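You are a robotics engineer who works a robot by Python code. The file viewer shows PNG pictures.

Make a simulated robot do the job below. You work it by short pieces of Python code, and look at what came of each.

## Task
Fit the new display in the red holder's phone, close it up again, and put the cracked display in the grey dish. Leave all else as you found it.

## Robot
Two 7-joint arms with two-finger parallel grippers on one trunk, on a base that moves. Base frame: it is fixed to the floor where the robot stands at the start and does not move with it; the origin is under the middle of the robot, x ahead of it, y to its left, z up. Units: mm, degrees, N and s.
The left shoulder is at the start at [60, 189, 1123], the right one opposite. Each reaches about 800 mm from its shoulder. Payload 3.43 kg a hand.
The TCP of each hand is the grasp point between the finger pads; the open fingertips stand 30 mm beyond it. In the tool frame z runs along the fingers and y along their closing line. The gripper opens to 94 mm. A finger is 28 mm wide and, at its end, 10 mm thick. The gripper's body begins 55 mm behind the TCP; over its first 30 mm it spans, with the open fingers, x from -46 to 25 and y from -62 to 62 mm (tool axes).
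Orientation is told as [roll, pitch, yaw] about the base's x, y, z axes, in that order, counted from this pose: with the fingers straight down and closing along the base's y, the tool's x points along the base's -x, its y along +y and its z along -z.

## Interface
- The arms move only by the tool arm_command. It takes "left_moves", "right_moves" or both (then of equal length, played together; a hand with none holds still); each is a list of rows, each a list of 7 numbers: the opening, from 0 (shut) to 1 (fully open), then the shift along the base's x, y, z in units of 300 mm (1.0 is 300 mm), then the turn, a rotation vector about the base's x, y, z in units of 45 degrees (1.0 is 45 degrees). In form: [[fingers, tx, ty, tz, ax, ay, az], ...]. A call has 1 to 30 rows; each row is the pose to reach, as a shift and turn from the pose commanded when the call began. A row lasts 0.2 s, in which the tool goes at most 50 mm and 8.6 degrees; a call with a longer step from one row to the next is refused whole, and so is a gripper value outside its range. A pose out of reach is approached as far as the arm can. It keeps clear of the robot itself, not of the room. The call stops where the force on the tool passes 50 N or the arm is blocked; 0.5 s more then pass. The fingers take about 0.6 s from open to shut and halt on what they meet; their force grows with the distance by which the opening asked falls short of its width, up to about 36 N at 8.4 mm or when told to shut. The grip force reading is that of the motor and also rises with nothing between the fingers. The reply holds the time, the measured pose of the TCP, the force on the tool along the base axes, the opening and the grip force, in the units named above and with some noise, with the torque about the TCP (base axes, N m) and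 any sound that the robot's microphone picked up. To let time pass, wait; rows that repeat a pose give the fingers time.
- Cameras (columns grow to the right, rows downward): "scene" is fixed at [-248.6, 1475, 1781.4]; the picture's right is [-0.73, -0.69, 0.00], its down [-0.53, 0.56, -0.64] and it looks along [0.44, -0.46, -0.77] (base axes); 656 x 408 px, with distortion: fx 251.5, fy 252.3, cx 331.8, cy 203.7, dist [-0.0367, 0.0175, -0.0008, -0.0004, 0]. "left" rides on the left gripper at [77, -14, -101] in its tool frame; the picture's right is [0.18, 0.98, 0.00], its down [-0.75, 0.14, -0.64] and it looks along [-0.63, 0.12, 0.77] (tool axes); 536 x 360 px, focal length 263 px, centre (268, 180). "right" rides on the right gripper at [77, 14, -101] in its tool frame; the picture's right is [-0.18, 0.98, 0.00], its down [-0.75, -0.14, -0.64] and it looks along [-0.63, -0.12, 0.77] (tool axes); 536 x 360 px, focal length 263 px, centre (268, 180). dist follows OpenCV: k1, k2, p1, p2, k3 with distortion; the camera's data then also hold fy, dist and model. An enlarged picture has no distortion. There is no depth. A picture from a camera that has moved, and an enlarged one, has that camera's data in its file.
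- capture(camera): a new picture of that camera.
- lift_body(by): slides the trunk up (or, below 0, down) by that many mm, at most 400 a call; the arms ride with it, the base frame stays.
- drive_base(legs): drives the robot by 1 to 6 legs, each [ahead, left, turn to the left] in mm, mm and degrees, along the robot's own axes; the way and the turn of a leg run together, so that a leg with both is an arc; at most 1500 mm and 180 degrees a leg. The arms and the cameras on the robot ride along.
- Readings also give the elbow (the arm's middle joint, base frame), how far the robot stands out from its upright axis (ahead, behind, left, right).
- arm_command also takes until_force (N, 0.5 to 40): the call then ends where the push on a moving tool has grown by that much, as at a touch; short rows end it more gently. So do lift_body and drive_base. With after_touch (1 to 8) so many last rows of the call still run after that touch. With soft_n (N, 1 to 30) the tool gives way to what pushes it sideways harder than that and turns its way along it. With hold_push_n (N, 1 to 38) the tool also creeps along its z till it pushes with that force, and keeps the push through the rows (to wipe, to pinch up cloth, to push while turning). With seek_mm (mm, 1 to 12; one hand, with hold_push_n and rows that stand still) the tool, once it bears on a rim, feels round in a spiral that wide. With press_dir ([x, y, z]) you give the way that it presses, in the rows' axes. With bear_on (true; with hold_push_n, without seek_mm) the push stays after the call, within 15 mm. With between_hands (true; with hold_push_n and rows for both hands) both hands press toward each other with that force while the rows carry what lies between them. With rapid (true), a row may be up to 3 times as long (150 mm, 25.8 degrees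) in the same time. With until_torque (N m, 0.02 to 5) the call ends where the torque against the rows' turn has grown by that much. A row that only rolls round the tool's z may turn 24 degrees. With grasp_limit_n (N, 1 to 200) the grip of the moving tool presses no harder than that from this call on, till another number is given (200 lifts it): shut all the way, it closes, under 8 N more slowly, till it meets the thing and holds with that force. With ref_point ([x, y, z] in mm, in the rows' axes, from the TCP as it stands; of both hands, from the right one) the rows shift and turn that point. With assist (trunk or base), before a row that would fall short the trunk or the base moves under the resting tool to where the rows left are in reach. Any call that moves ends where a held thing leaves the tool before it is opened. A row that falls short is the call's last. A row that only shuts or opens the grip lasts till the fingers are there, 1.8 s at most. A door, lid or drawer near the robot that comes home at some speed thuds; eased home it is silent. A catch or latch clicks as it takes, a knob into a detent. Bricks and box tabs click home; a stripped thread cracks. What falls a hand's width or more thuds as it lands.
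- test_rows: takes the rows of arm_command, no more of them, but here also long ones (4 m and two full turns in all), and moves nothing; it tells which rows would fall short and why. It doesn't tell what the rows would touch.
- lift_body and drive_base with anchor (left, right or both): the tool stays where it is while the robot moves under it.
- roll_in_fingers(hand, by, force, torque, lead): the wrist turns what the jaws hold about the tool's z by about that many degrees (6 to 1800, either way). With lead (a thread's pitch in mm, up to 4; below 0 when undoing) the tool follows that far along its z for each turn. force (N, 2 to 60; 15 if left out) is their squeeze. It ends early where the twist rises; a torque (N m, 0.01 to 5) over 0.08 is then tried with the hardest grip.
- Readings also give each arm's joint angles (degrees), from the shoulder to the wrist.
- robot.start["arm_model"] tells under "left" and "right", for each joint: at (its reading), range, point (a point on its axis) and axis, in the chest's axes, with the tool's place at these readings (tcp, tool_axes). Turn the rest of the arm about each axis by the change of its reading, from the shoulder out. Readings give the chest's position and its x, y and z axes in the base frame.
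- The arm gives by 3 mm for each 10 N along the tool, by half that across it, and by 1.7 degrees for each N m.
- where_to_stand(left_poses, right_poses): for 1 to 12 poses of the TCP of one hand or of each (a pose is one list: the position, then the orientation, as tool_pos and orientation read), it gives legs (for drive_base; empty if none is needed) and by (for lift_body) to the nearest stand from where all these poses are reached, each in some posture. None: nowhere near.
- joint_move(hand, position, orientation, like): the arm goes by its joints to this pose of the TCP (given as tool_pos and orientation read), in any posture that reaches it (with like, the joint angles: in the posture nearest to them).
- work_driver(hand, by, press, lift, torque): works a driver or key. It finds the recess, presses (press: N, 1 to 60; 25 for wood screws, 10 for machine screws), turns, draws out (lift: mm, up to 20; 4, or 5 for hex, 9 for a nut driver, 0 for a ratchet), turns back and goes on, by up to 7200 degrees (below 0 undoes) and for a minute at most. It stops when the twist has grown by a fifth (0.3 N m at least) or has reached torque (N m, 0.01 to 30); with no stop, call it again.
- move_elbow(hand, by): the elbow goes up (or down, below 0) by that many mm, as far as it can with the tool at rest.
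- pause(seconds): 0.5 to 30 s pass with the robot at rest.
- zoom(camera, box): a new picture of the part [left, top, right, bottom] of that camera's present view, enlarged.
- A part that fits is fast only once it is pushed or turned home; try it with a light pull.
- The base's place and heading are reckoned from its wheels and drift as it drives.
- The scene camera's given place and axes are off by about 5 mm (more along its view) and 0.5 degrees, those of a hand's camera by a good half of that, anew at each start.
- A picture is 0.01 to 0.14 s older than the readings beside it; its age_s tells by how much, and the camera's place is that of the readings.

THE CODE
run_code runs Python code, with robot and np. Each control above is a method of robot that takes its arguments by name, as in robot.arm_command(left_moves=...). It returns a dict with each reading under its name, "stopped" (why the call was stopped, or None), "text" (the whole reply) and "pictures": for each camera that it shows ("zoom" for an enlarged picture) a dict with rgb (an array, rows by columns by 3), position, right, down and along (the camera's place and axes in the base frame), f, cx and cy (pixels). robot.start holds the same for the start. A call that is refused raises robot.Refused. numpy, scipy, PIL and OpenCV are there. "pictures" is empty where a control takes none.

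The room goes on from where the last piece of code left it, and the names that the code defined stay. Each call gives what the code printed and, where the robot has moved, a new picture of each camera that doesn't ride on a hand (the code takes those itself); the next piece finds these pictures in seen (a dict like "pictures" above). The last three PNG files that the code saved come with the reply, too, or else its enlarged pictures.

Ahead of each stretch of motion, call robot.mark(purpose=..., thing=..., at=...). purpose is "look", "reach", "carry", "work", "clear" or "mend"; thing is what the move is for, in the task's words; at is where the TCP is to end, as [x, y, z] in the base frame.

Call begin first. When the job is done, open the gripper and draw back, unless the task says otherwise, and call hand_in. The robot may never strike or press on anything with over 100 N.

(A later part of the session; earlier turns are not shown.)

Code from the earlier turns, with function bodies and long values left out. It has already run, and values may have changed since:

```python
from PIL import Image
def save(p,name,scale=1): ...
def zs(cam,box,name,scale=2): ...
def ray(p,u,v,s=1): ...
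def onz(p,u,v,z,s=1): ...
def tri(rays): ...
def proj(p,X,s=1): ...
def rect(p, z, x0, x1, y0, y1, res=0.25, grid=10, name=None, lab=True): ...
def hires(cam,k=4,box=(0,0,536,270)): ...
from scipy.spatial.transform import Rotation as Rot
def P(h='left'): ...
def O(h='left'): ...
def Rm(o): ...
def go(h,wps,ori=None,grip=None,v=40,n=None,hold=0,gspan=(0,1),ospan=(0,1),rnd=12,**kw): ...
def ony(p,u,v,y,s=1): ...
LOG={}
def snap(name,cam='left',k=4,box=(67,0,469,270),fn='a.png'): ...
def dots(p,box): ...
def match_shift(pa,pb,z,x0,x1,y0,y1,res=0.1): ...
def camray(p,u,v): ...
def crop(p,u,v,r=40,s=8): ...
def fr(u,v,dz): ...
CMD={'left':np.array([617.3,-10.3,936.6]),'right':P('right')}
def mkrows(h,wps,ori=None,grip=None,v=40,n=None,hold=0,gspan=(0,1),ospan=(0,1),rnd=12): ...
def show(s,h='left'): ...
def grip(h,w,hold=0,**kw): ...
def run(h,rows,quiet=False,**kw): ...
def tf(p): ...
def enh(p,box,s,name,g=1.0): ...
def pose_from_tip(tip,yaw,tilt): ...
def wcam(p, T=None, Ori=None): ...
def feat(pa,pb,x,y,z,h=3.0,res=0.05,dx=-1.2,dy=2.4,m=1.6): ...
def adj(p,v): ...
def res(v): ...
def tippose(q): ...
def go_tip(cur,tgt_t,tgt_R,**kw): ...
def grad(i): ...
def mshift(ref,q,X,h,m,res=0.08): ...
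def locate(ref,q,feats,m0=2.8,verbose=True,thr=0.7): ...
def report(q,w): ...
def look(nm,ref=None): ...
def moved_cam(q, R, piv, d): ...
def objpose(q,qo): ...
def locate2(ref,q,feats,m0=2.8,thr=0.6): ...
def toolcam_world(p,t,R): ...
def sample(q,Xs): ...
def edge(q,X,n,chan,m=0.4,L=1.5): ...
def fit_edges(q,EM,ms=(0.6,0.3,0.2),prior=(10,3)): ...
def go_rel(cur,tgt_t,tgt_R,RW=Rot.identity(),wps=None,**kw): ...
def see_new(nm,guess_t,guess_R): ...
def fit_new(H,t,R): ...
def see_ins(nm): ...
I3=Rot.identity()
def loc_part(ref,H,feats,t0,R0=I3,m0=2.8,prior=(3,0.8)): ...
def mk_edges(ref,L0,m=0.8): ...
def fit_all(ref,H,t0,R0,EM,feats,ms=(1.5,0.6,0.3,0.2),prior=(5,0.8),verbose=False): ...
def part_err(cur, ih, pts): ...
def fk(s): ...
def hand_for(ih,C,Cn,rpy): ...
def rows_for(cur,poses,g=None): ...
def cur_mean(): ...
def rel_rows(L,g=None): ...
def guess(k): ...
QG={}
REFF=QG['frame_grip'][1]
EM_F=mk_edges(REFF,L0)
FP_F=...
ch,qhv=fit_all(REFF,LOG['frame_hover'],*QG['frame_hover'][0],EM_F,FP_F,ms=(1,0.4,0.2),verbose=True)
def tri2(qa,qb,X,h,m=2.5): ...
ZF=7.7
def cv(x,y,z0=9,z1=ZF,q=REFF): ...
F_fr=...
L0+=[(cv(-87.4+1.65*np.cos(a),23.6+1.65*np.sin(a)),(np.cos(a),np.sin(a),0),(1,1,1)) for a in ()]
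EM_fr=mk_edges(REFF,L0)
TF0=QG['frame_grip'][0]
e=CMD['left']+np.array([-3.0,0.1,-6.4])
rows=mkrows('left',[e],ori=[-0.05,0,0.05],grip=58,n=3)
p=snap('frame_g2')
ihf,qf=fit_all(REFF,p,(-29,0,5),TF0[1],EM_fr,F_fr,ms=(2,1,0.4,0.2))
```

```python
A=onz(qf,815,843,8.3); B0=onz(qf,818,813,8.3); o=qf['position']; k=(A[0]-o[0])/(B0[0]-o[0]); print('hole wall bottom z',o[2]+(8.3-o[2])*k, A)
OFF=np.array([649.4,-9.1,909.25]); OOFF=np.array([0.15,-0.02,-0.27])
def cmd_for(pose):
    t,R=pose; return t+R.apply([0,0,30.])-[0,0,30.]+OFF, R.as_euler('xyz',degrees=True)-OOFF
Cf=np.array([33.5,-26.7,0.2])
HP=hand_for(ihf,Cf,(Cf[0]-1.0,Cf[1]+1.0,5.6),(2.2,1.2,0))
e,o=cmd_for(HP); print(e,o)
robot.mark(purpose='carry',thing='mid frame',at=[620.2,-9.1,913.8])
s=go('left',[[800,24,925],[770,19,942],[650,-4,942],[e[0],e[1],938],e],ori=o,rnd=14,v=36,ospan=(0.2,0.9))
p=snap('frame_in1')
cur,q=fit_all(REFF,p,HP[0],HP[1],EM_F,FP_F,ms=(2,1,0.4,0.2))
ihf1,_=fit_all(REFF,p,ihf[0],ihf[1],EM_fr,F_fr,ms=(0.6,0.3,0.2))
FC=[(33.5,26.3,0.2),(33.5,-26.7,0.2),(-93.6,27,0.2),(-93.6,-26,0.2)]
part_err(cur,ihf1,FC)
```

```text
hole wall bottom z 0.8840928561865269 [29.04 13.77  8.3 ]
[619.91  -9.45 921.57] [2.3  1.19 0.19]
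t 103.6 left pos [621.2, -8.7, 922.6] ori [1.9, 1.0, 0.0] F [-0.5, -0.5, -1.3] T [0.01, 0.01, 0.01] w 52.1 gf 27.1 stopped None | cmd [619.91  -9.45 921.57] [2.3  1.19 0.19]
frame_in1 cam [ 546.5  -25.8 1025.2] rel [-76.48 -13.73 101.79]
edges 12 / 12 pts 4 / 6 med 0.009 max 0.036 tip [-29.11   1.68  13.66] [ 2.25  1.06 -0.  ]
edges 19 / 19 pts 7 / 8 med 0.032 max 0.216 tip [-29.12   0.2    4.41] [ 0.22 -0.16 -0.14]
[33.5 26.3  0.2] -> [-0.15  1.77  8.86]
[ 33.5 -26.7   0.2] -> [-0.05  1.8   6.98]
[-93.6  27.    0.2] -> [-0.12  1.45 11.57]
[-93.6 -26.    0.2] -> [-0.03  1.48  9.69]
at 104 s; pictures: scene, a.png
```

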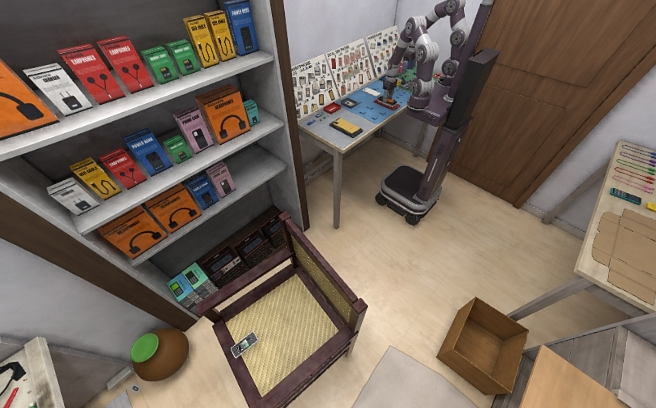

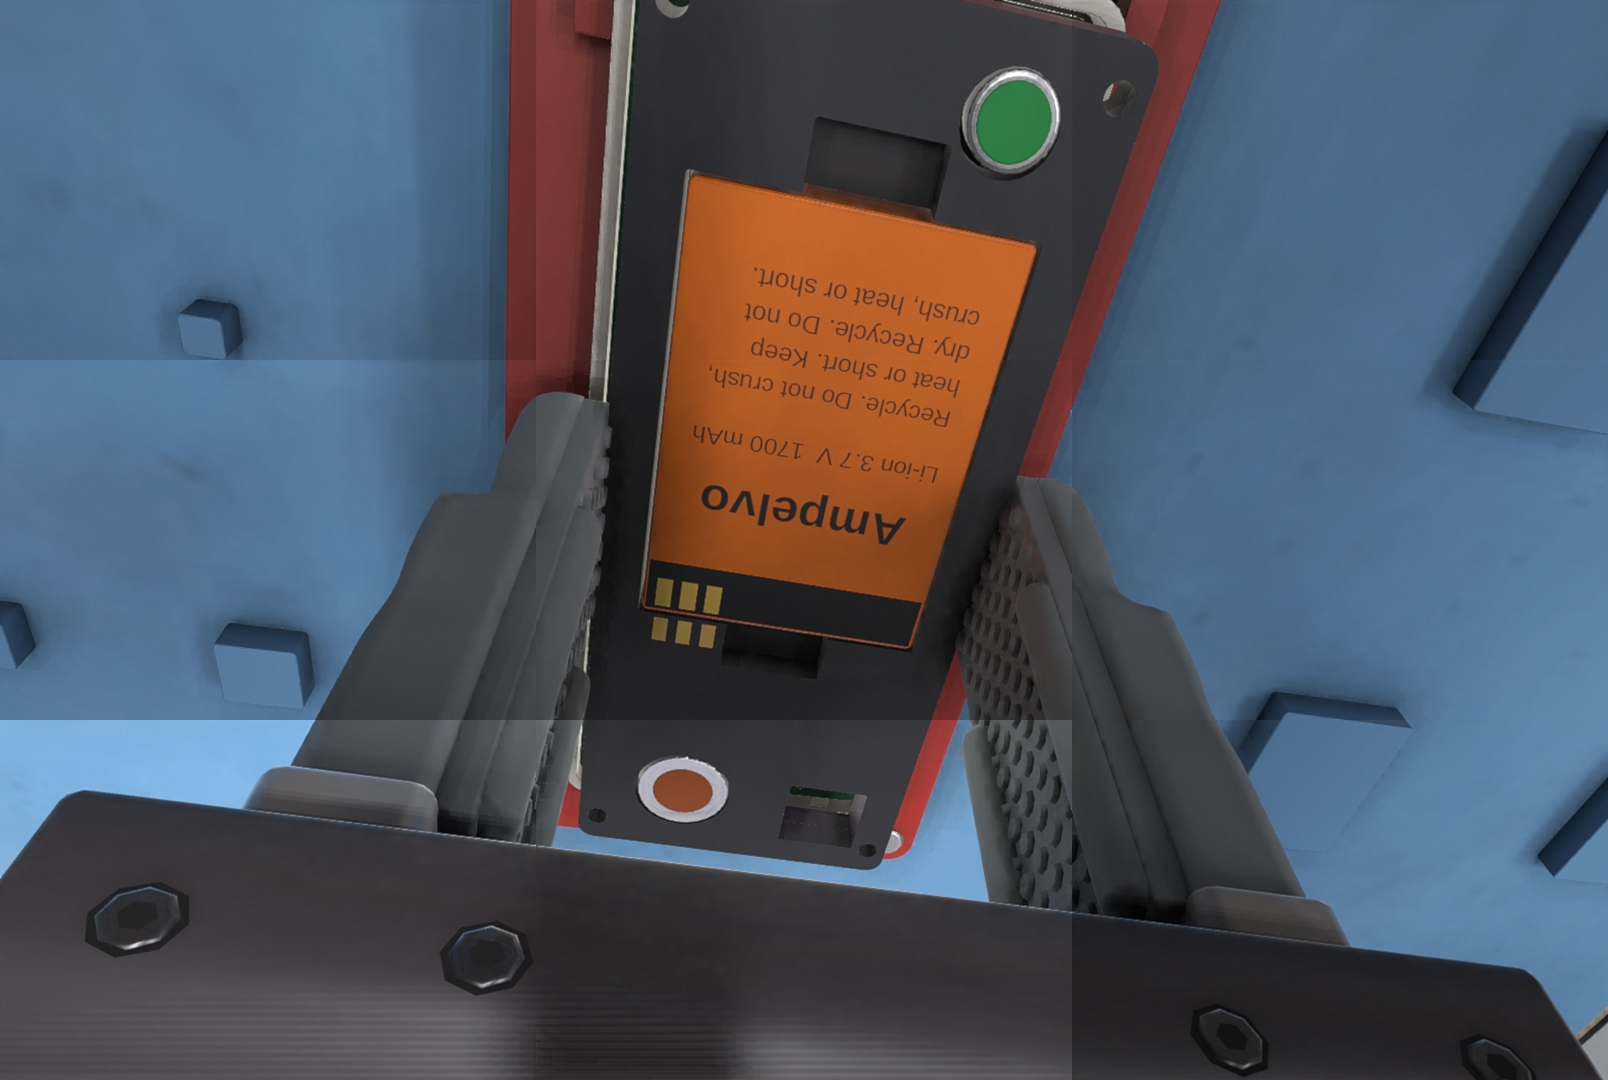

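```python
def blend(cur,w=0.65):
    cm=cur_mean(); R=Rot.from_rotvec(w*cur[1].as_rotvec()+(1-w)*cm[1].as_rotvec())
    tcp=w*(cur[0]+cur[1].apply([0,0,30.]))+(1-w)*(cm[0]+cm[1].apply([0,0,30.]))
    return tcp-R.apply([0,0,30.]),R
cb=blend(cur); Cf=np.array([33.5,-26.7,0.5])
SEQ=[((-0.9,1.2,5.4),(2.2,1.2)),((-1.1,1.1,3.2),(2.2,1.2)),((-0.9,0.9,2.1),(2.2,1.2)),((0,0,2.0),(2.2,1.2)),((0.75,-0.8,2.0),(2.1,1.15)),
     ((0.75,-0.8,2.0),(1.4,0.9)),((0.7,-0.75,1.9),(0.7,0.6)),((0.55,-0.6,1.8),(0.1,0.3)),((0.25,-0.25,1.6),(0.0,0.05))]
PB=[hand_for(ihf1,Cf,(Cf[0]+a[0],Cf[1]+a[1],a[2]),(b[0],b[1],0)) for a,b in SEQ]
rows=rows_for(cb,PB); print(np.round(np.array(rows)[:,1:4]*300,2),np.round(np.array(rows)[:,4:]*45,2))
s=run('left',rows)
p=snap('frame_in2')
cur,q=fit_all(REFF,p,PB[-1][0],PB[-1][1],EM_F,FP_F,ms=(2,1,0.4,0.2))
ihf2,_=fit_all(REFF,p,ihf1[0],ihf1[1],EM_fr,F_fr,ms=(0.6,0.3,0.2))
part_err(cur,ihf2,FC)
```

```text
[[-0.47 -0.24 -1.56]
 [-0.67 -0.34 -3.76]
 [-0.47 -0.54 -4.86]
 [ 0.43 -1.44 -4.96]
 [ 1.15 -2.18 -5.06]
 [ 0.99 -1.75 -5.64]
 [ 0.75 -1.28 -6.39]
 [ 0.41 -0.78 -7.09]
 [-0.03 -0.37 -7.61]] [[ 0.09 -0.05 -0.12]
 [ 0.09 -0.05 -0.12]
 [ 0.09 -0.05 -0.12]
 [ 0.09 -0.05 -0.12]
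 [-0.01 -0.1  -0.12]
 [-0.71 -0.36 -0.1 ]
 [-1.41 -0.66 -0.09]
 [-2.   -0.96 -0.09]
 [-2.1  -1.21 -0.09]]
t 106.1 left pos [619.9, -8.8, 913.3] ori [0.2, -0.2, 0.1] F [0.8, 0.0, 1.6] T [-0.05, -0.09, -0.01] w 52.1 gf 27.7 stopped None | cmd [619.87  -9.82 913.96] [ 0.2  -0.01  0.08]
frame_in2 cam [ 541.8  -23.7 1016.4] rel [-77.77 -14.4  103.42]
edges 12 / 12 pts 6 / 6 med 0.009 max 0.059 tip [-29.16  -0.14   5.7 ] [ 0.49 -0.03  0.  ]
edges 19 / 19 pts 7 / 8 med 0.009 max 0.038 tip [-29.27   0.12   4.73] [ 0.28  0.01 -0.06]
[33.5 26.3  0.2] -> [ 0.09 -0.18  1.12]
[ 33.5 -26.7   0.2] -> [ 0.15 -0.18  0.92]
[-93.6  27.    0.2] -> [ 0.09 -0.31  1.02]
[-93.6 -26.    0.2] -> [ 0.15 -0.31  0.83]
at 106 s; pictures: scene, a.png
```

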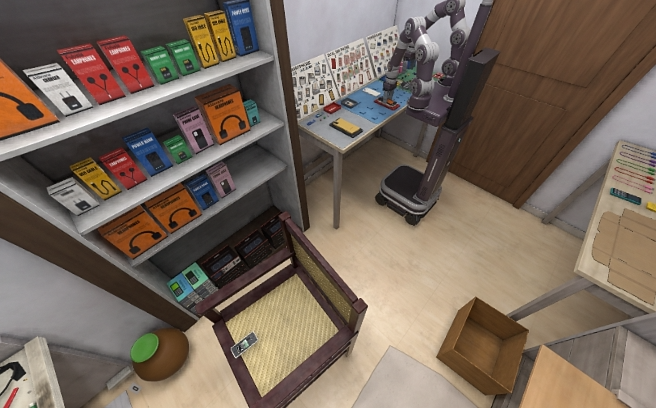

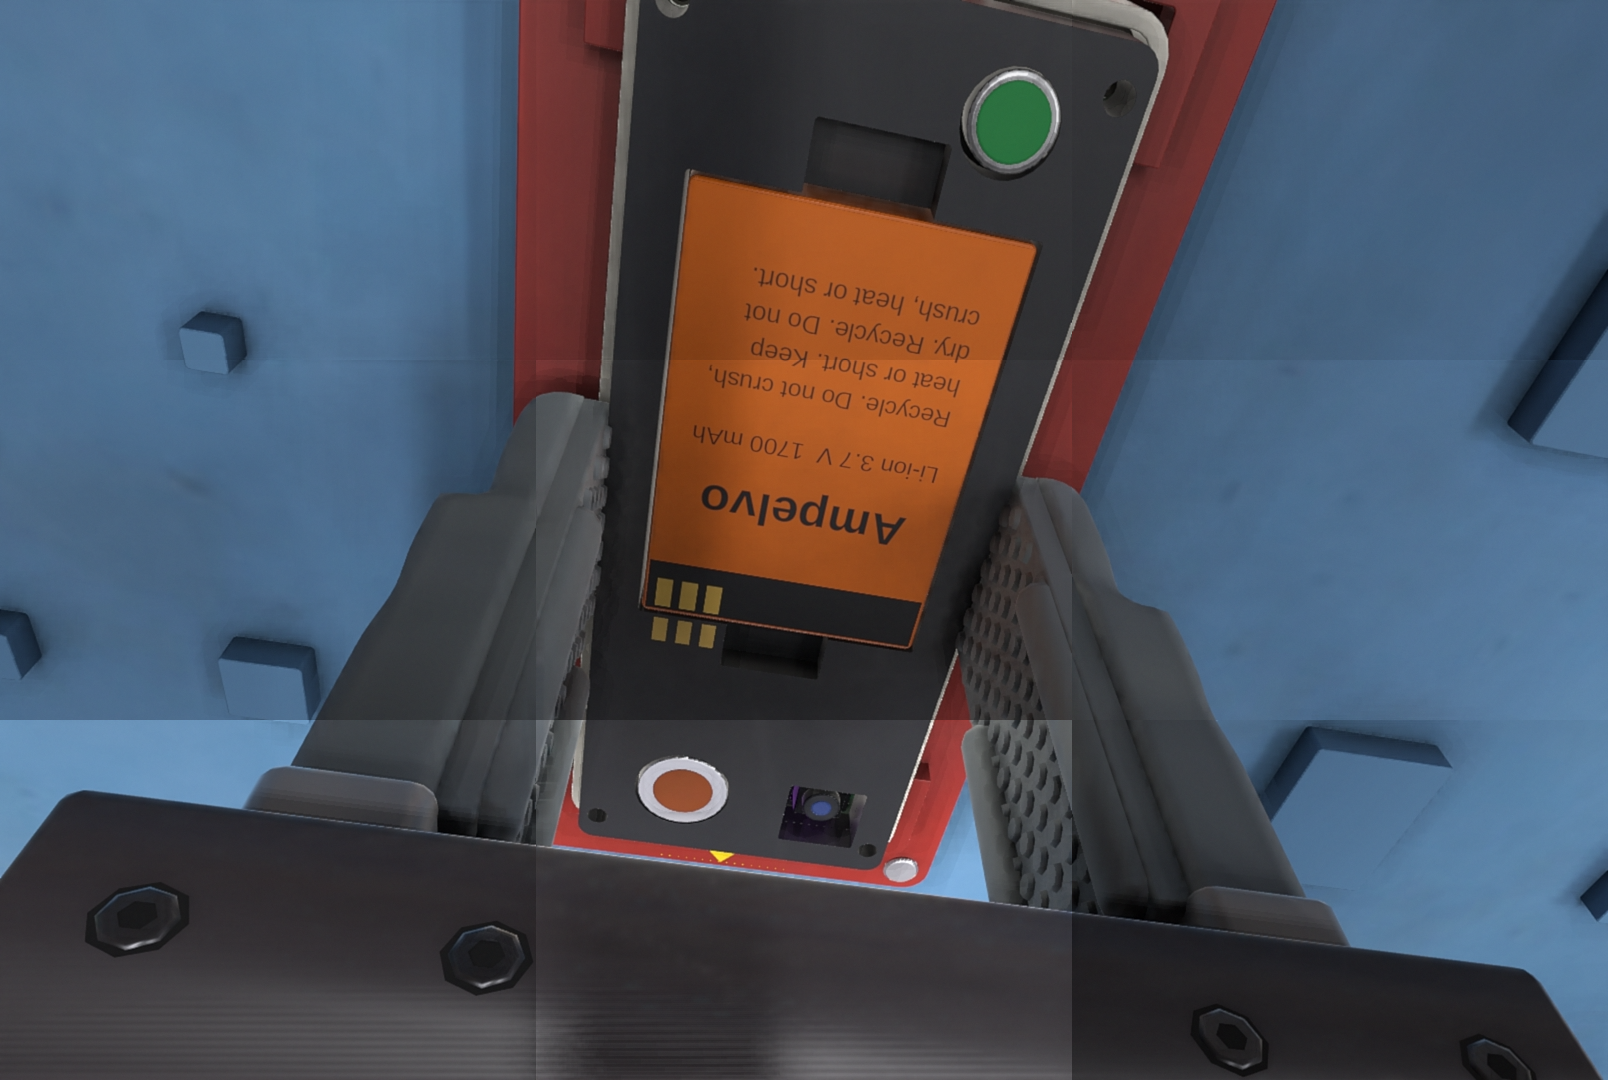

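```python
robot.mark(purpose='work',thing='mid frame',at=[619.9,-9.6,912.8])
rows=rel_rows([(0,0.1,-1,-0.05,0,0),(0,0.2,-2.5,-0.1,0,0),(0,0.2,-4.2,-0.1,0,0),(0,0.2,-5.8,-0.1,0,0),(0,0.2,-6.6,-0.1,0,0)])
s=run('left',rows)
print(s['text'][:900])
p=snap('frame_in3')
cur,q=fit_all(REFF,p,cur[0]-[0,0,0.8],cur[1],EM_F,FP_F,ms=(1.5,0.8,0.4,0.2))
ihf3,_=fit_all(REFF,p,ihf2[0],ihf2[1],EM_fr,F_fr,ms=(1,0.4,0.2))
part_err(cur,ihf3,FC)
```

```text
t 107.2 left pos [622.1, -8.3, 913.2] ori [-0.1, 0.0, 0.1] F [0.9, 3.5, 19.7] T [0.01, 0.11, 0.01] w 52.1 gf 27.5 stopped None | cmd [619.87  -9.62 907.36] [ 0.1  -0.01  0.08]
   >> heard: snap
time: 107.2
left_tool_pos: [622.1, -8.3, 913.2]
left_orientation: [-0.1, 0.0, 0.1]
left_force: [0.9, 3.5, 19.7]
left_torque: [0.01, 0.11, 0.01]
left_grip_width: 52.1
left_gripper_force: 27.5
left_joint angles: [-24.2, 10.0, 38.7, 110.0, 0.0, 21.2, 24.2]
left_elbow: [499.2, 45.4, 1357.7]
right_tool_pos: [650.1, -267.6, 1029.9]
right_orientation: [0.0, 0.1, 0.0]
right_force: [-0.3, 0.0, -0.1]
right_torque: [-0.01, 0.01, 0.0]
right_grip_width: 93.9
right_gripper_force: 0.1
right_joint angles: [0.7, 4.4, 16.7, 118.0, 0.0, 41.0, -0.7]
right_elbow: [448.3, -264.9, 1417.0]
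left joints allow a turn about the tool's z of: [190.0, -140.0]
trunk travel left (down, up): [-695.0, 295.0]
robot x, y, heading: [287.0, -76.8, 0.0]
stands out: [411.0, 244.0, 275.0, 255.0]
chest position: [286.0, -76.6, 1123.7]
chest axes: [[1.0, 0.0004, -0.0002], [-0.0004, 1.0, 0.0003], [0.0002, -0.0003, 1.0]]
heard: snap
frame_in3 cam [ 542.5  -22.2 1015.3] rel [-79.62 -13.94 102.08]
edges 12 / 12 pts 6 / 6 med 0.008 max 0.031 tip [-29.26   0.12   4.66] [ 0.26 -0.09  0.  ]
edges 19 / 19 pts 7 / 8 med 0.007 max 0.057 tip [-29.29   0.11   4.72] [ 0.27 -0.06 -0.05]
[33.5 26.3  0.2] -> [-0.    0.07 -0.03]
[ 33.5 -26.7   0.2] -> [ 0.05  0.07 -0.02]
[-93.6  27.    0.2] -> [-0.   -0.05 -0.09]
[-93.6 -26.    0.2] -> [ 0.05 -0.05 -0.09]
at 107 s; pictures: scene, a.png
```

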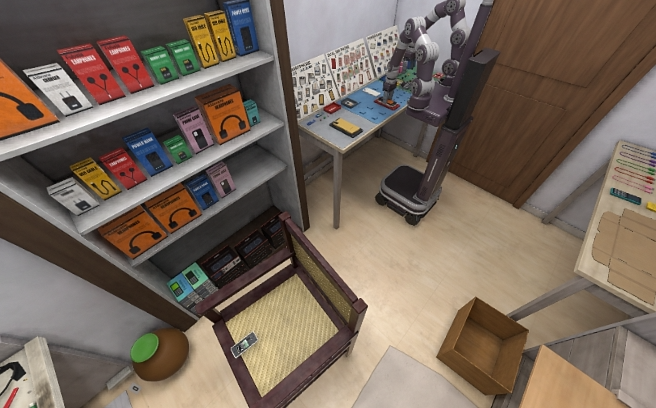

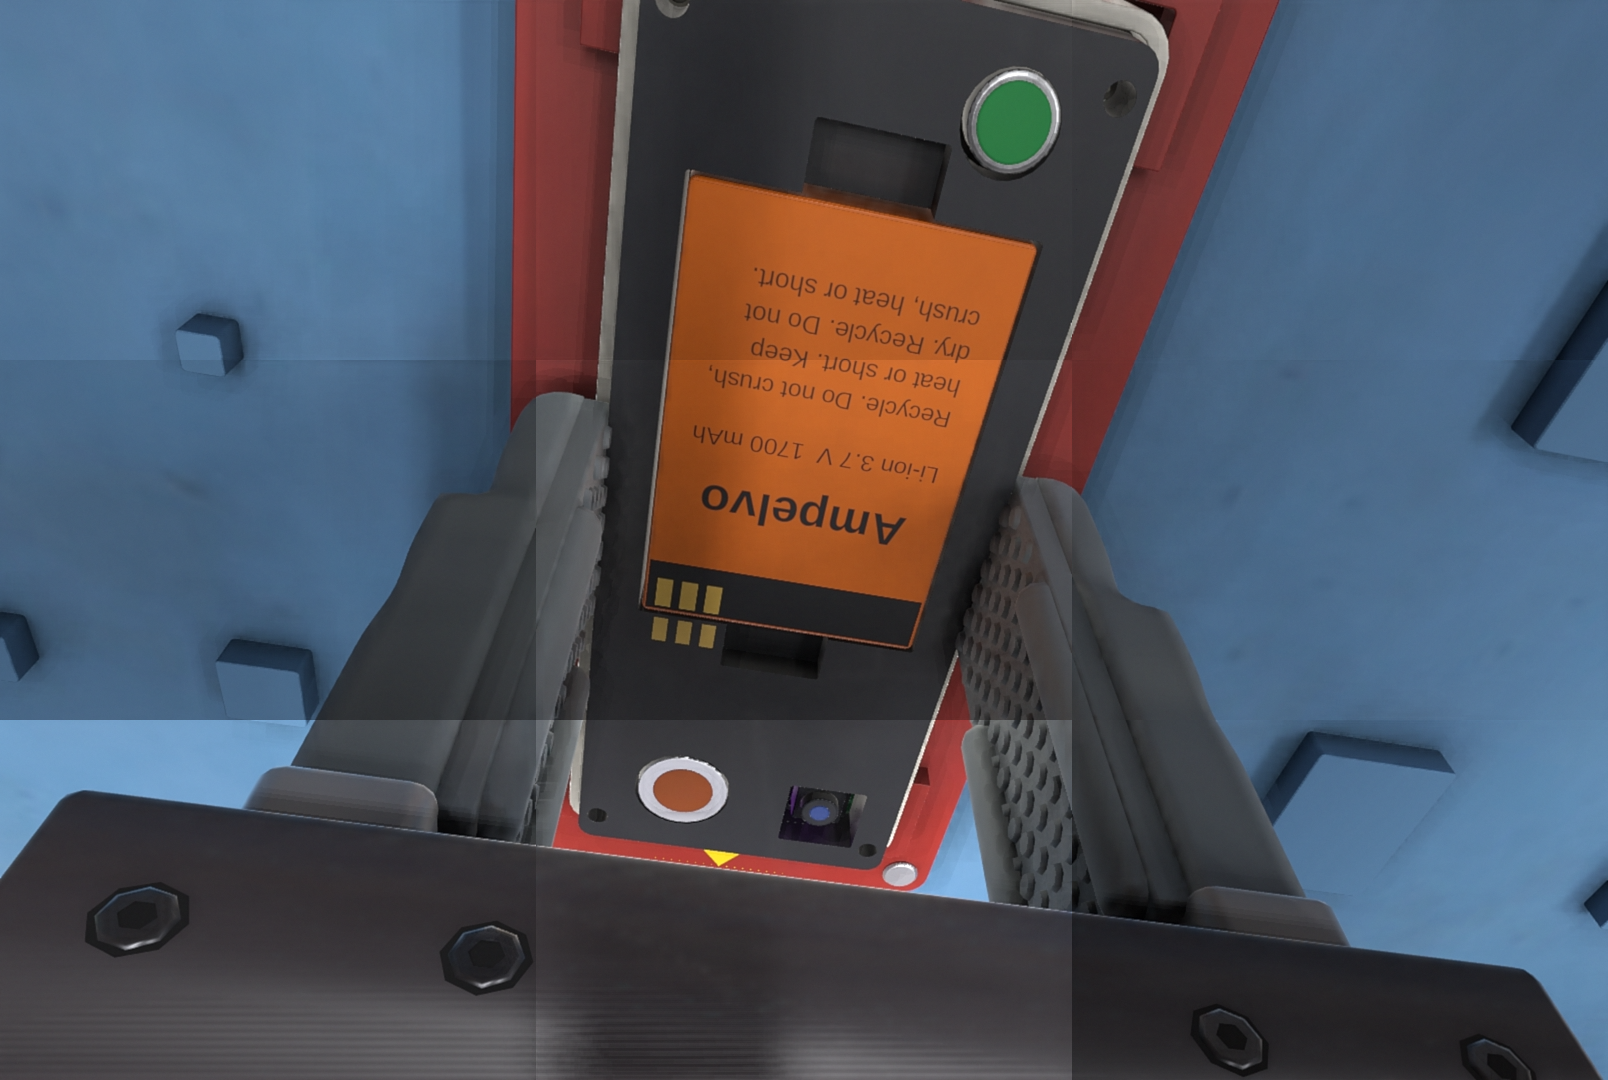

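```python
s=run('left',rel_rows([(0,0.2,3,0,0,0),(0,0.3,5.7,0,0,0),(0,0.3,6.7,0,0,0),(0,0.3,6.7,0,0,0),(0,0.3,6.7,0,0,0)]))
print([l for l in s['text'].split('\n') if 'force' in l or 'heard' in l])
p=snap('frame_pull')
cur,q=fit_all(REFF,p,cur[0],cur[1],EM_F,FP_F,ms=(1.5,0.8,0.4,0.2))
ihf4,_=fit_all(REFF,p,ihf3[0],ihf3[1],EM_fr,F_fr,ms=(1,0.4,0.2))
part_err(cur,ihf4,FC)
Image.fromarray(LOG['cover_grip']['rgb']).save('a.png')
Image.fromarray(LOG['cover_held']['rgb']).save('b.png')
Image.fromarray(LOG['cover_down']['rgb']).save('c.png')
```

```text
t 108.5 left pos [622.1, -8.2, 913.3] ori [-0.1, -0.1, 0.1] F [3.5, -1.0, -2.0] T [-0.04, 0.01, -0.02] w 52.1 gf 28.2 stopped None | cmd [619.87  -9.32 914.06] [ 0.1  -0.01  0.08]
['left_force: [3.5, -1.0, -2.0]', 'left_mean force: [2.91, -0.52, -1.16]', 'left_gripper_force: 28.2', 'right_force: [0.0, -0.1, 0.4]', 'right_mean force: [0.14, 0.62, -0.41]', 'right_gripper_force: 0.1']
frame_pull cam [ 542.5  -22.1 1015.4] rel [-79.45 -13.94 102.21]
edges 12 / 12 pts 6 / 6 med 0.007 max 0.021 tip [-29.27   0.15   4.71] [ 0.24 -0.09  0.  ]
edges 19 / 19 pts 7 / 8 med 0.007 max 0.045 tip [-29.29   0.13   4.71] [ 0.27 -0.07 -0.05]
[33.5 26.3  0.2] -> [-0.    0.08  0.  ]
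[ 33.5 -26.7   0.2] -> [0.04 0.08 0.03]
[-93.6  27.    0.2] -> [-0.01 -0.03 -0.04]
[-93.6 -26.    0.2] -> [ 0.04 -0.03 -0.01]
at 109 s; pictures: scene, a.png, b.png, c.png
```

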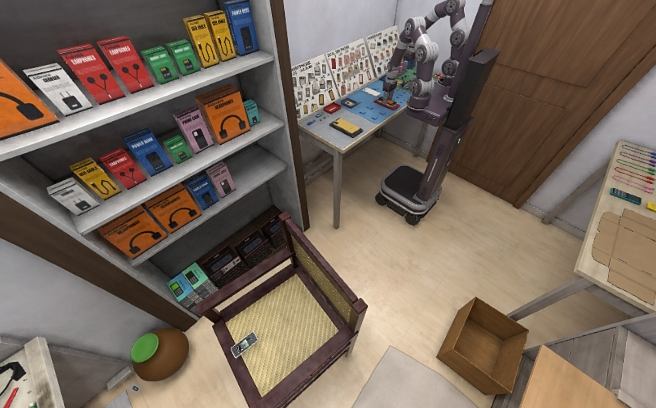

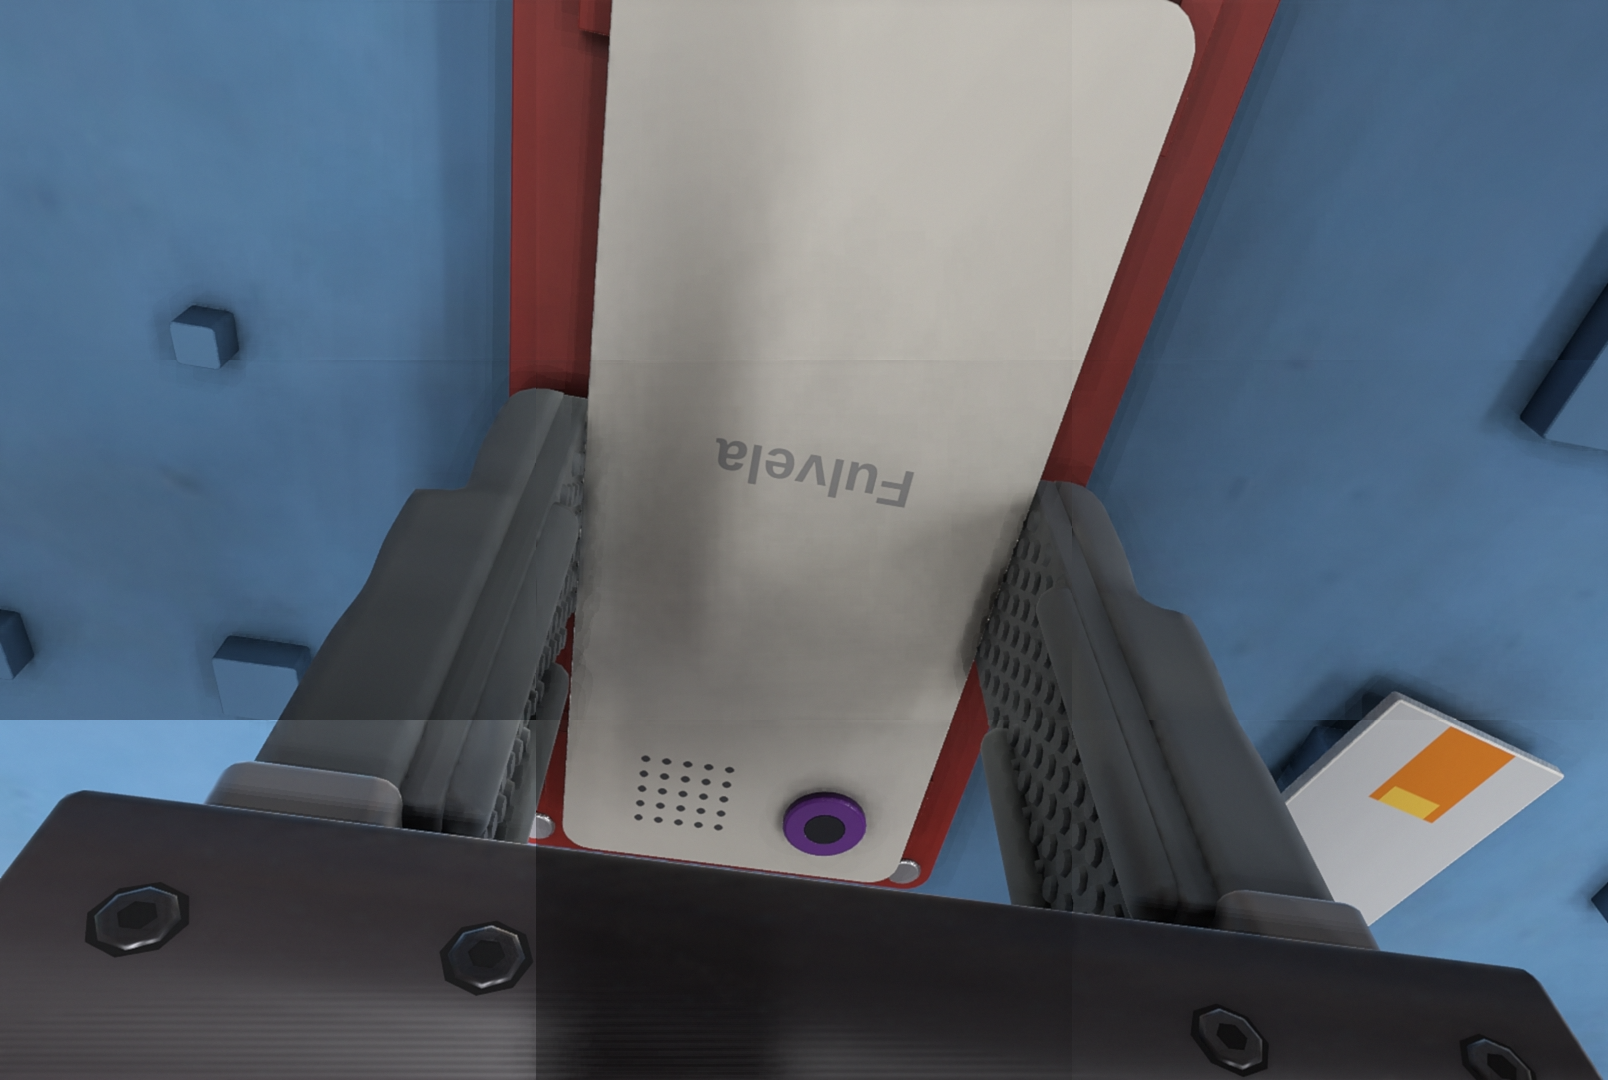

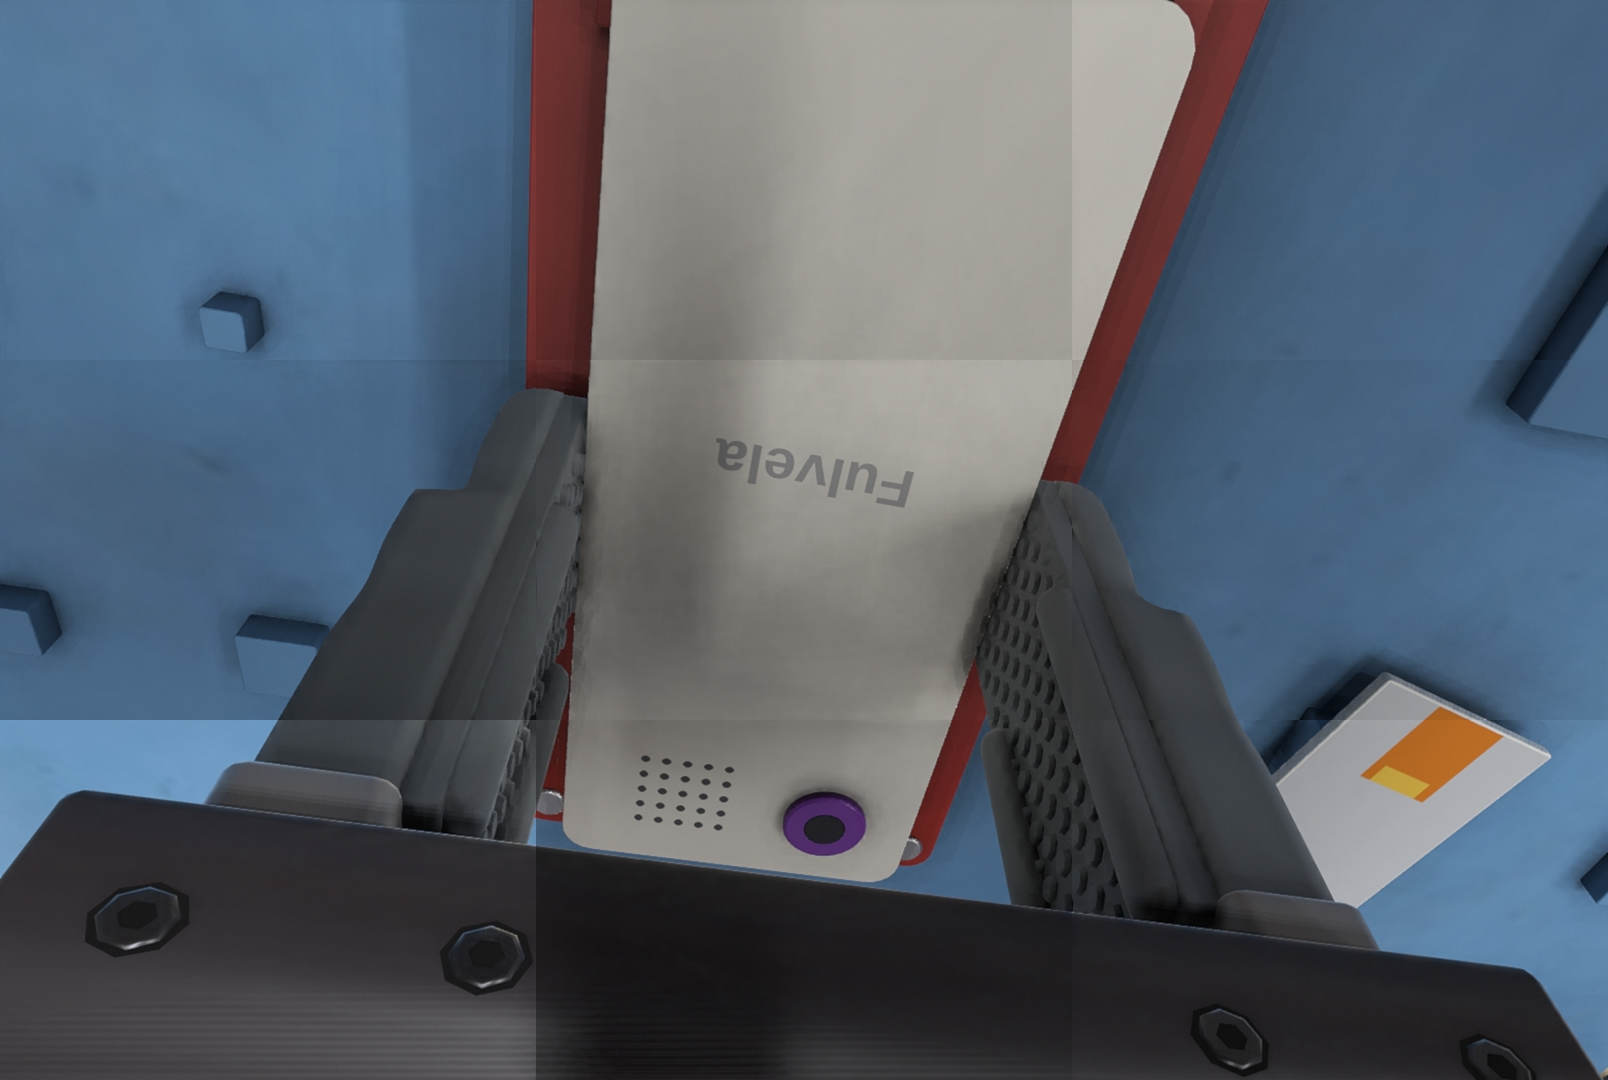

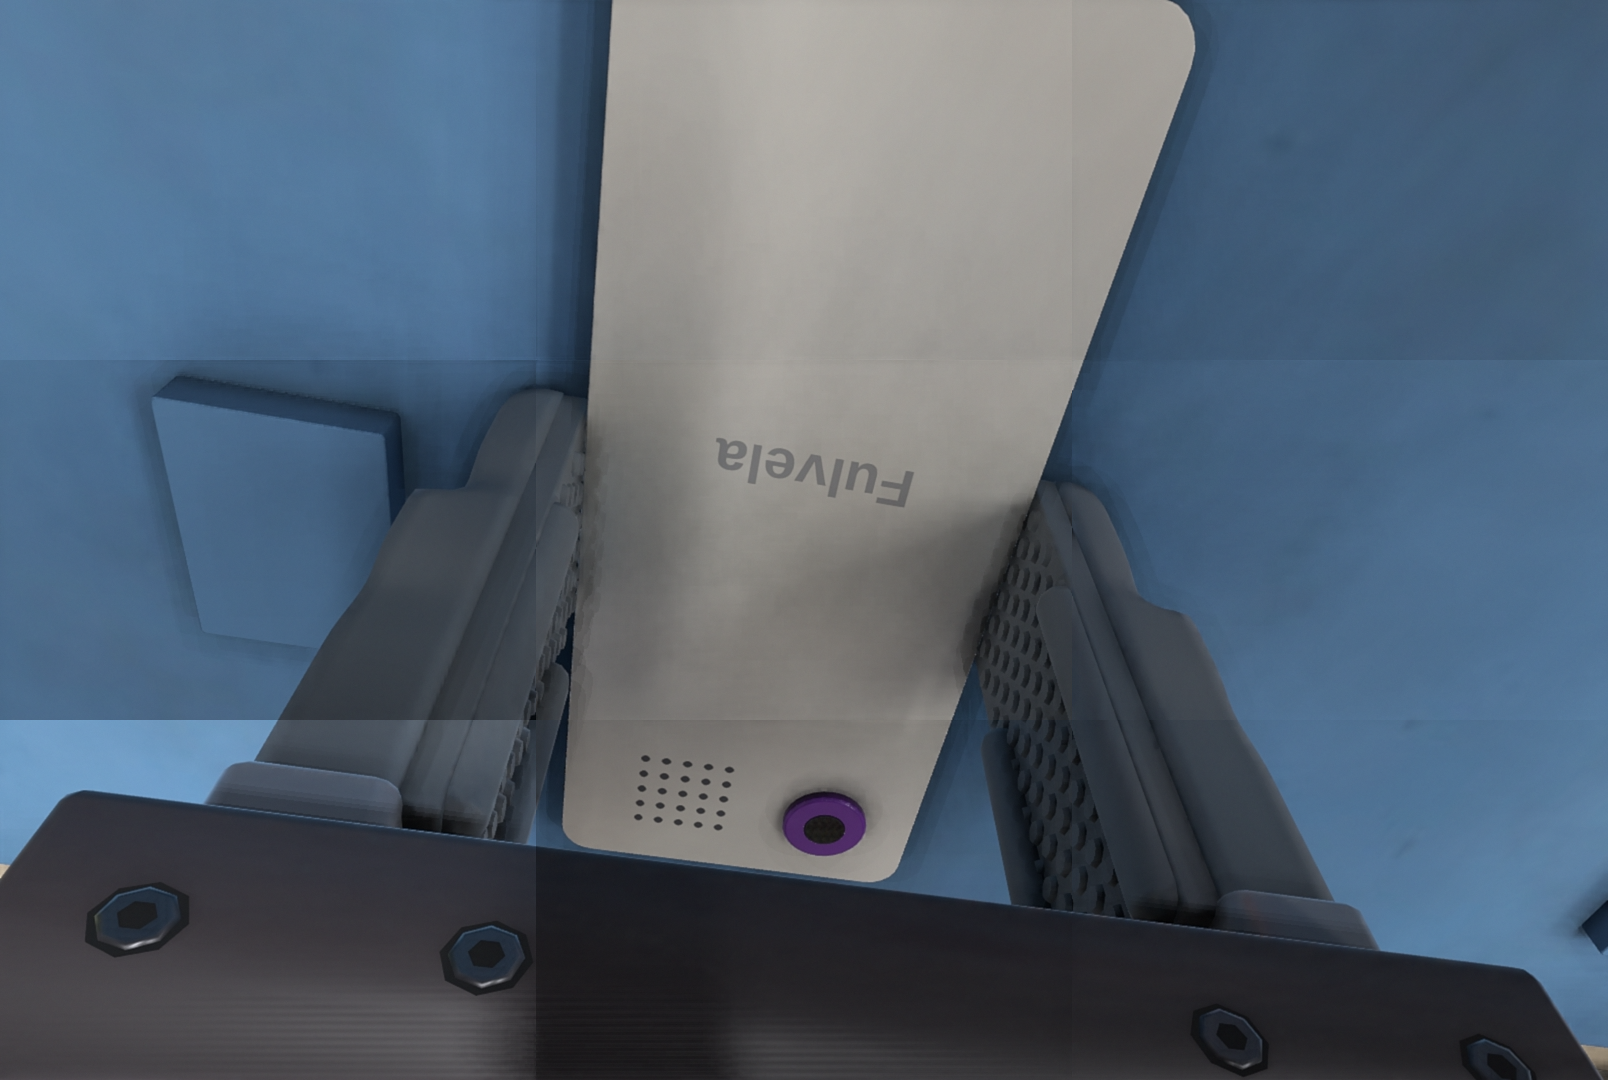

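```python
s=run('left',rel_rows([(0.3,0,0.85,0,0,0)]*3))
print([l for l in s['text'].split('\n') if ('force' in l and 'left' in l) or 'heard' in l])
p=snap('frame_pull2',fn=None)
cur,q=fit_all(REFF,p,cur[0],cur[1],EM_F,FP_F,ms=(1.5,0.8,0.4,0.2))
ihf4,_=fit_all(REFF,p,ihf3[0],ihf3[1],EM_fr,F_fr,ms=(1,0.4,0.2))
part_err(cur,ihf4,FC)
# cover reference
cc,REFC=fit_all(REFF,LOG['cover_grip'],*QG['cover_grip'][0],EM_F,FP_F[:4],ms=(0.8,0.4,0.2))
fit_all(REFF,LOG['cover_held'],*QG['cover_held'][0],EM_F,FP_F[:4],ms=(0.8,0.4,0.2))
rect(REFC,10,-100,45,-40,40,res=0.1,grid=10,name='a.png');
```

```text
t 109.2 left pos [622.1, -8.3, 913.3] ori [-0.1, 0.0, 0.1] F [3.3, 0.4, -3.6] T [-0.03, -0.03, 0.04] w 52.1 gf 27.9 stopped None | cmd [620.17  -9.32 914.91] [ 0.1  -0.01  0.08]
['left_force: [3.3, 0.4, -3.6]', 'left_mean force: [2.51, 0.46, -3.64]', 'left_gripper_force: 27.9']
frame_pull2 cam [ 542.6  -22.2 1015.4] rel [-79.52 -13.94 102.08]
edges 12 / 12 pts 6 / 6 med 0.006 max 0.025 tip [-29.27   0.14   4.72] [ 0.24 -0.07  0.01]
edges 19 / 19 pts 7 / 8 med 0.009 max 0.046 tip [-29.28   0.12   4.71] [ 0.26 -0.07 -0.05]
[33.5 26.3  0.2] -> [-0.01  0.08  0.  ]
[ 33.5 -26.7   0.2] -> [0.04 0.08 0.02]
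[-93.6  27.    0.2] -> [-0.01 -0.04  0.01]
[-93.6 -26.    0.2] -> [ 0.04 -0.04  0.02]
edges 12 / 12 pts 4 / 4 med 0.005 max 0.024 tip [-27.63   0.11   3.91] [ 0.39 -0.05 -0.11]
edges 12 / 12 pts 3 / 4 med 0.013 max 0.038 tip [-27.79  -0.82  10.14] [ 0.13 -0.23 -0.1 ]
at 109 s; pictures: scene, a.png
```

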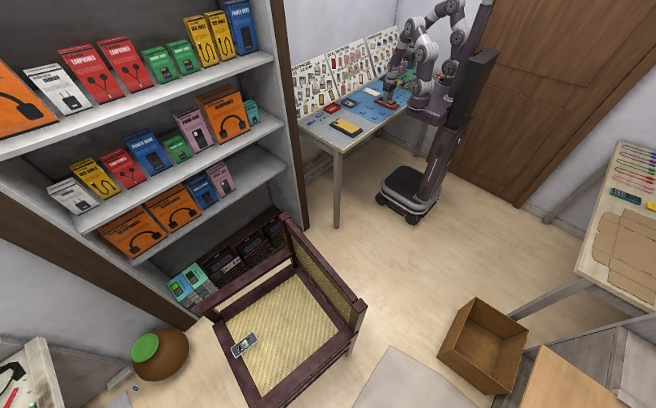

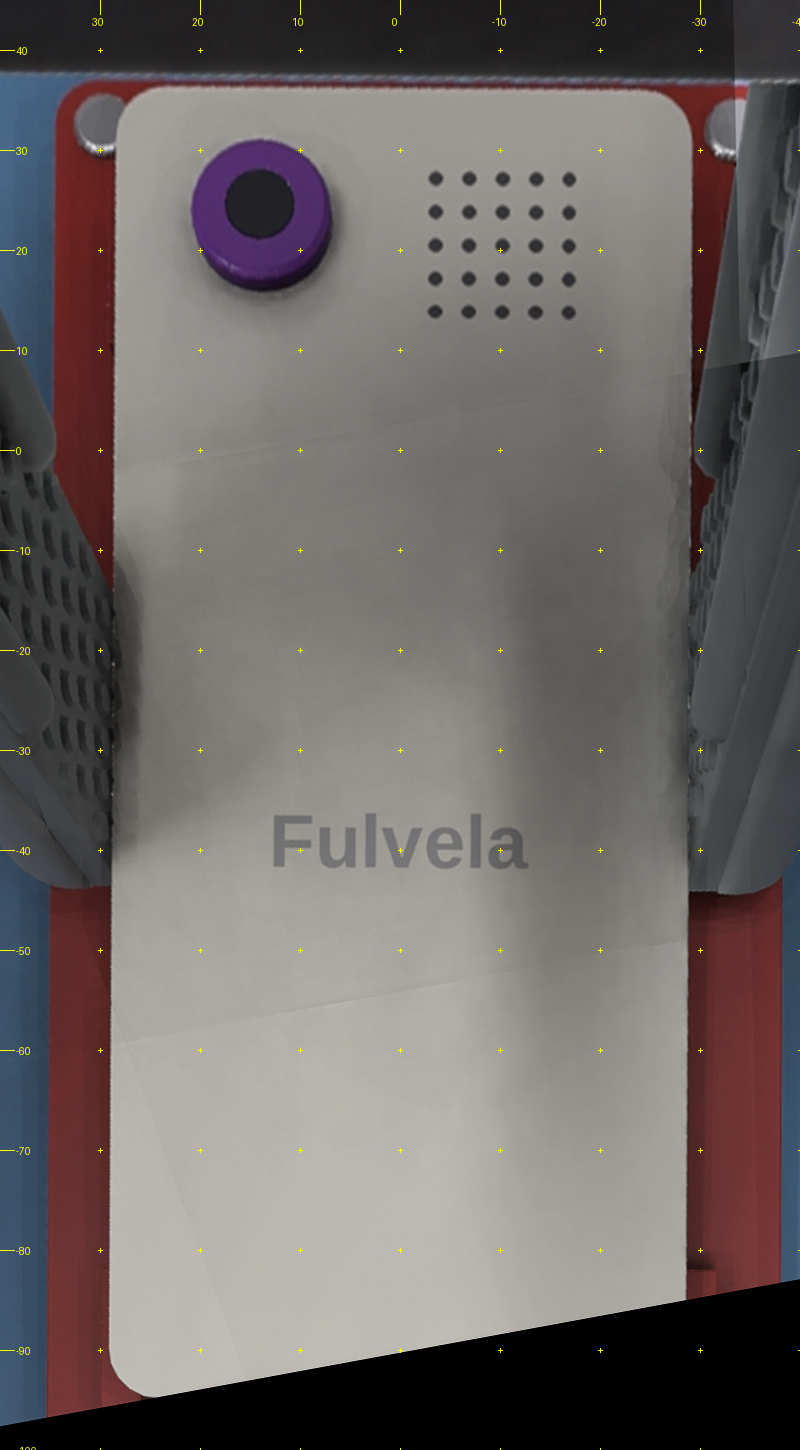

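```python
ZC=10.45
c2=lambda x,y: cv(x,y,10,ZC,REFC)
F_cv=[(c2(27.2,-3.6),1.6),(c2(27.1,-16.9),1.6),(c2(13.9,-3.5),1.6),(c2(13.8,-16.9),1.6),(c2(20.5,-10.2),1.6),(c2(-39.2,10.5),3.2),(c2(-39.7,-10),3.2),(c2(-39.5,0),3.2)]
L0=[(c2(x,-28.8),(0,-1,0),(0,-1,0)) for x in (-80,-70,-60,-50,14,22)]+[(c2(x,28.8),(0,1,0),(0,-1,0)) for x in (-87,-78,-68,-58,-48,-4,5,15,24)]+[(c2(36.2,y),(1,0,0),(0,-1,0)) for y in (-20,-10,8,18)]
EM_cv=mk_edges(REFC,L0); print([np.round(e[0][:2],2).tolist() for e in EM_cv])
fit_all(REFC,LOG['cover_down'],cc[0],cc[1],EM_cv,F_cv,ms=(0.8,0.4,0.2))
robot.mark(purpose='clear',thing='mid frame',at=[620.3,-9.3,922])
s=run('left',rel_rows([(0.2,0,-0.9,0,0,0)],g=56/94)+rel_rows([(0.2,0,0,0,0,0)],g=61/94)+rel_rows([(0.2,0,7,0,0,0)],g=64/94))
p=snap('frame_rel',fn='b.png')
robot.mark(purpose='reach',thing='back cover',at=[801,-68,895])
s=go('left',[[622,-10,938],[770,-58,936],[801,-68,920],[801,-68,902.5]],ori=[0.05,0,0.05],grip=68,rnd=18,v=40)
p=snap('cover_re')
ccv,qc=fit_all(REFC,p,cc[0]+[-1,0,9],cc[1],EM_cv,F_cv,ms=(2.5,1,0.4,0.2))
```

```text
[[-80.07, -28.58], [-70.11, -28.63], [-60.15, -28.69], [-50.18, -28.73], [13.58, -29.13], [21.55, -29.17], [-87.05, 29.02], [-78.08, 28.98], [-68.12, 28.93], [-58.15, 28.87], [-48.19, 28.82], [-4.35, 28.59], [4.62, 28.54], [14.58, 28.49], [23.55, 28.44], [35.7, -19.98], [35.78, -10.01], [35.9, 7.92], [35.97, 17.89]]
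edges 19 / 19 pts 8 / 8 med 0.008 max 0.061 tip [-27.67   0.12   4.02] [ 0.46 -0.03 -0.08]
t 111.3 left pos [620.5, -8.7, 921.6] ori [0.0, 0.1, 0.1] F [0.3, 1.0, -0.9] T [0.02, 0.03, 0.04] w 64.1 gf 0.0 stopped None | cmd [620.37  -9.32 921.91] [ 0.1  -0.01  0.08]
frame_rel cam [ 543.   -22.4 1023.9] rel [-77.7  -13.56 102.16]
t 113.8 left pos [801.7, -68.8, 902.0] ori [-0.4, -0.2, -0.1] F [0.8, -0.1, -1.1] T [-0.01, 0.02, 0.02] w 67.2 gf 0.0 stopped None | cmd [801.  -68.  902.5] [0.05 0.   0.05]
cover_re cam [ 723.5  -82.7 1003.1] rel [-77.82 -14.74 101.27]
edges 19 / 19 pts 8 / 8 med 0.005 max 0.063 tip [-31.22  -0.71  12.89] [ 0.04 -0.15  0.06]
at 114 s; pictures: scene, b.png, a.png
```

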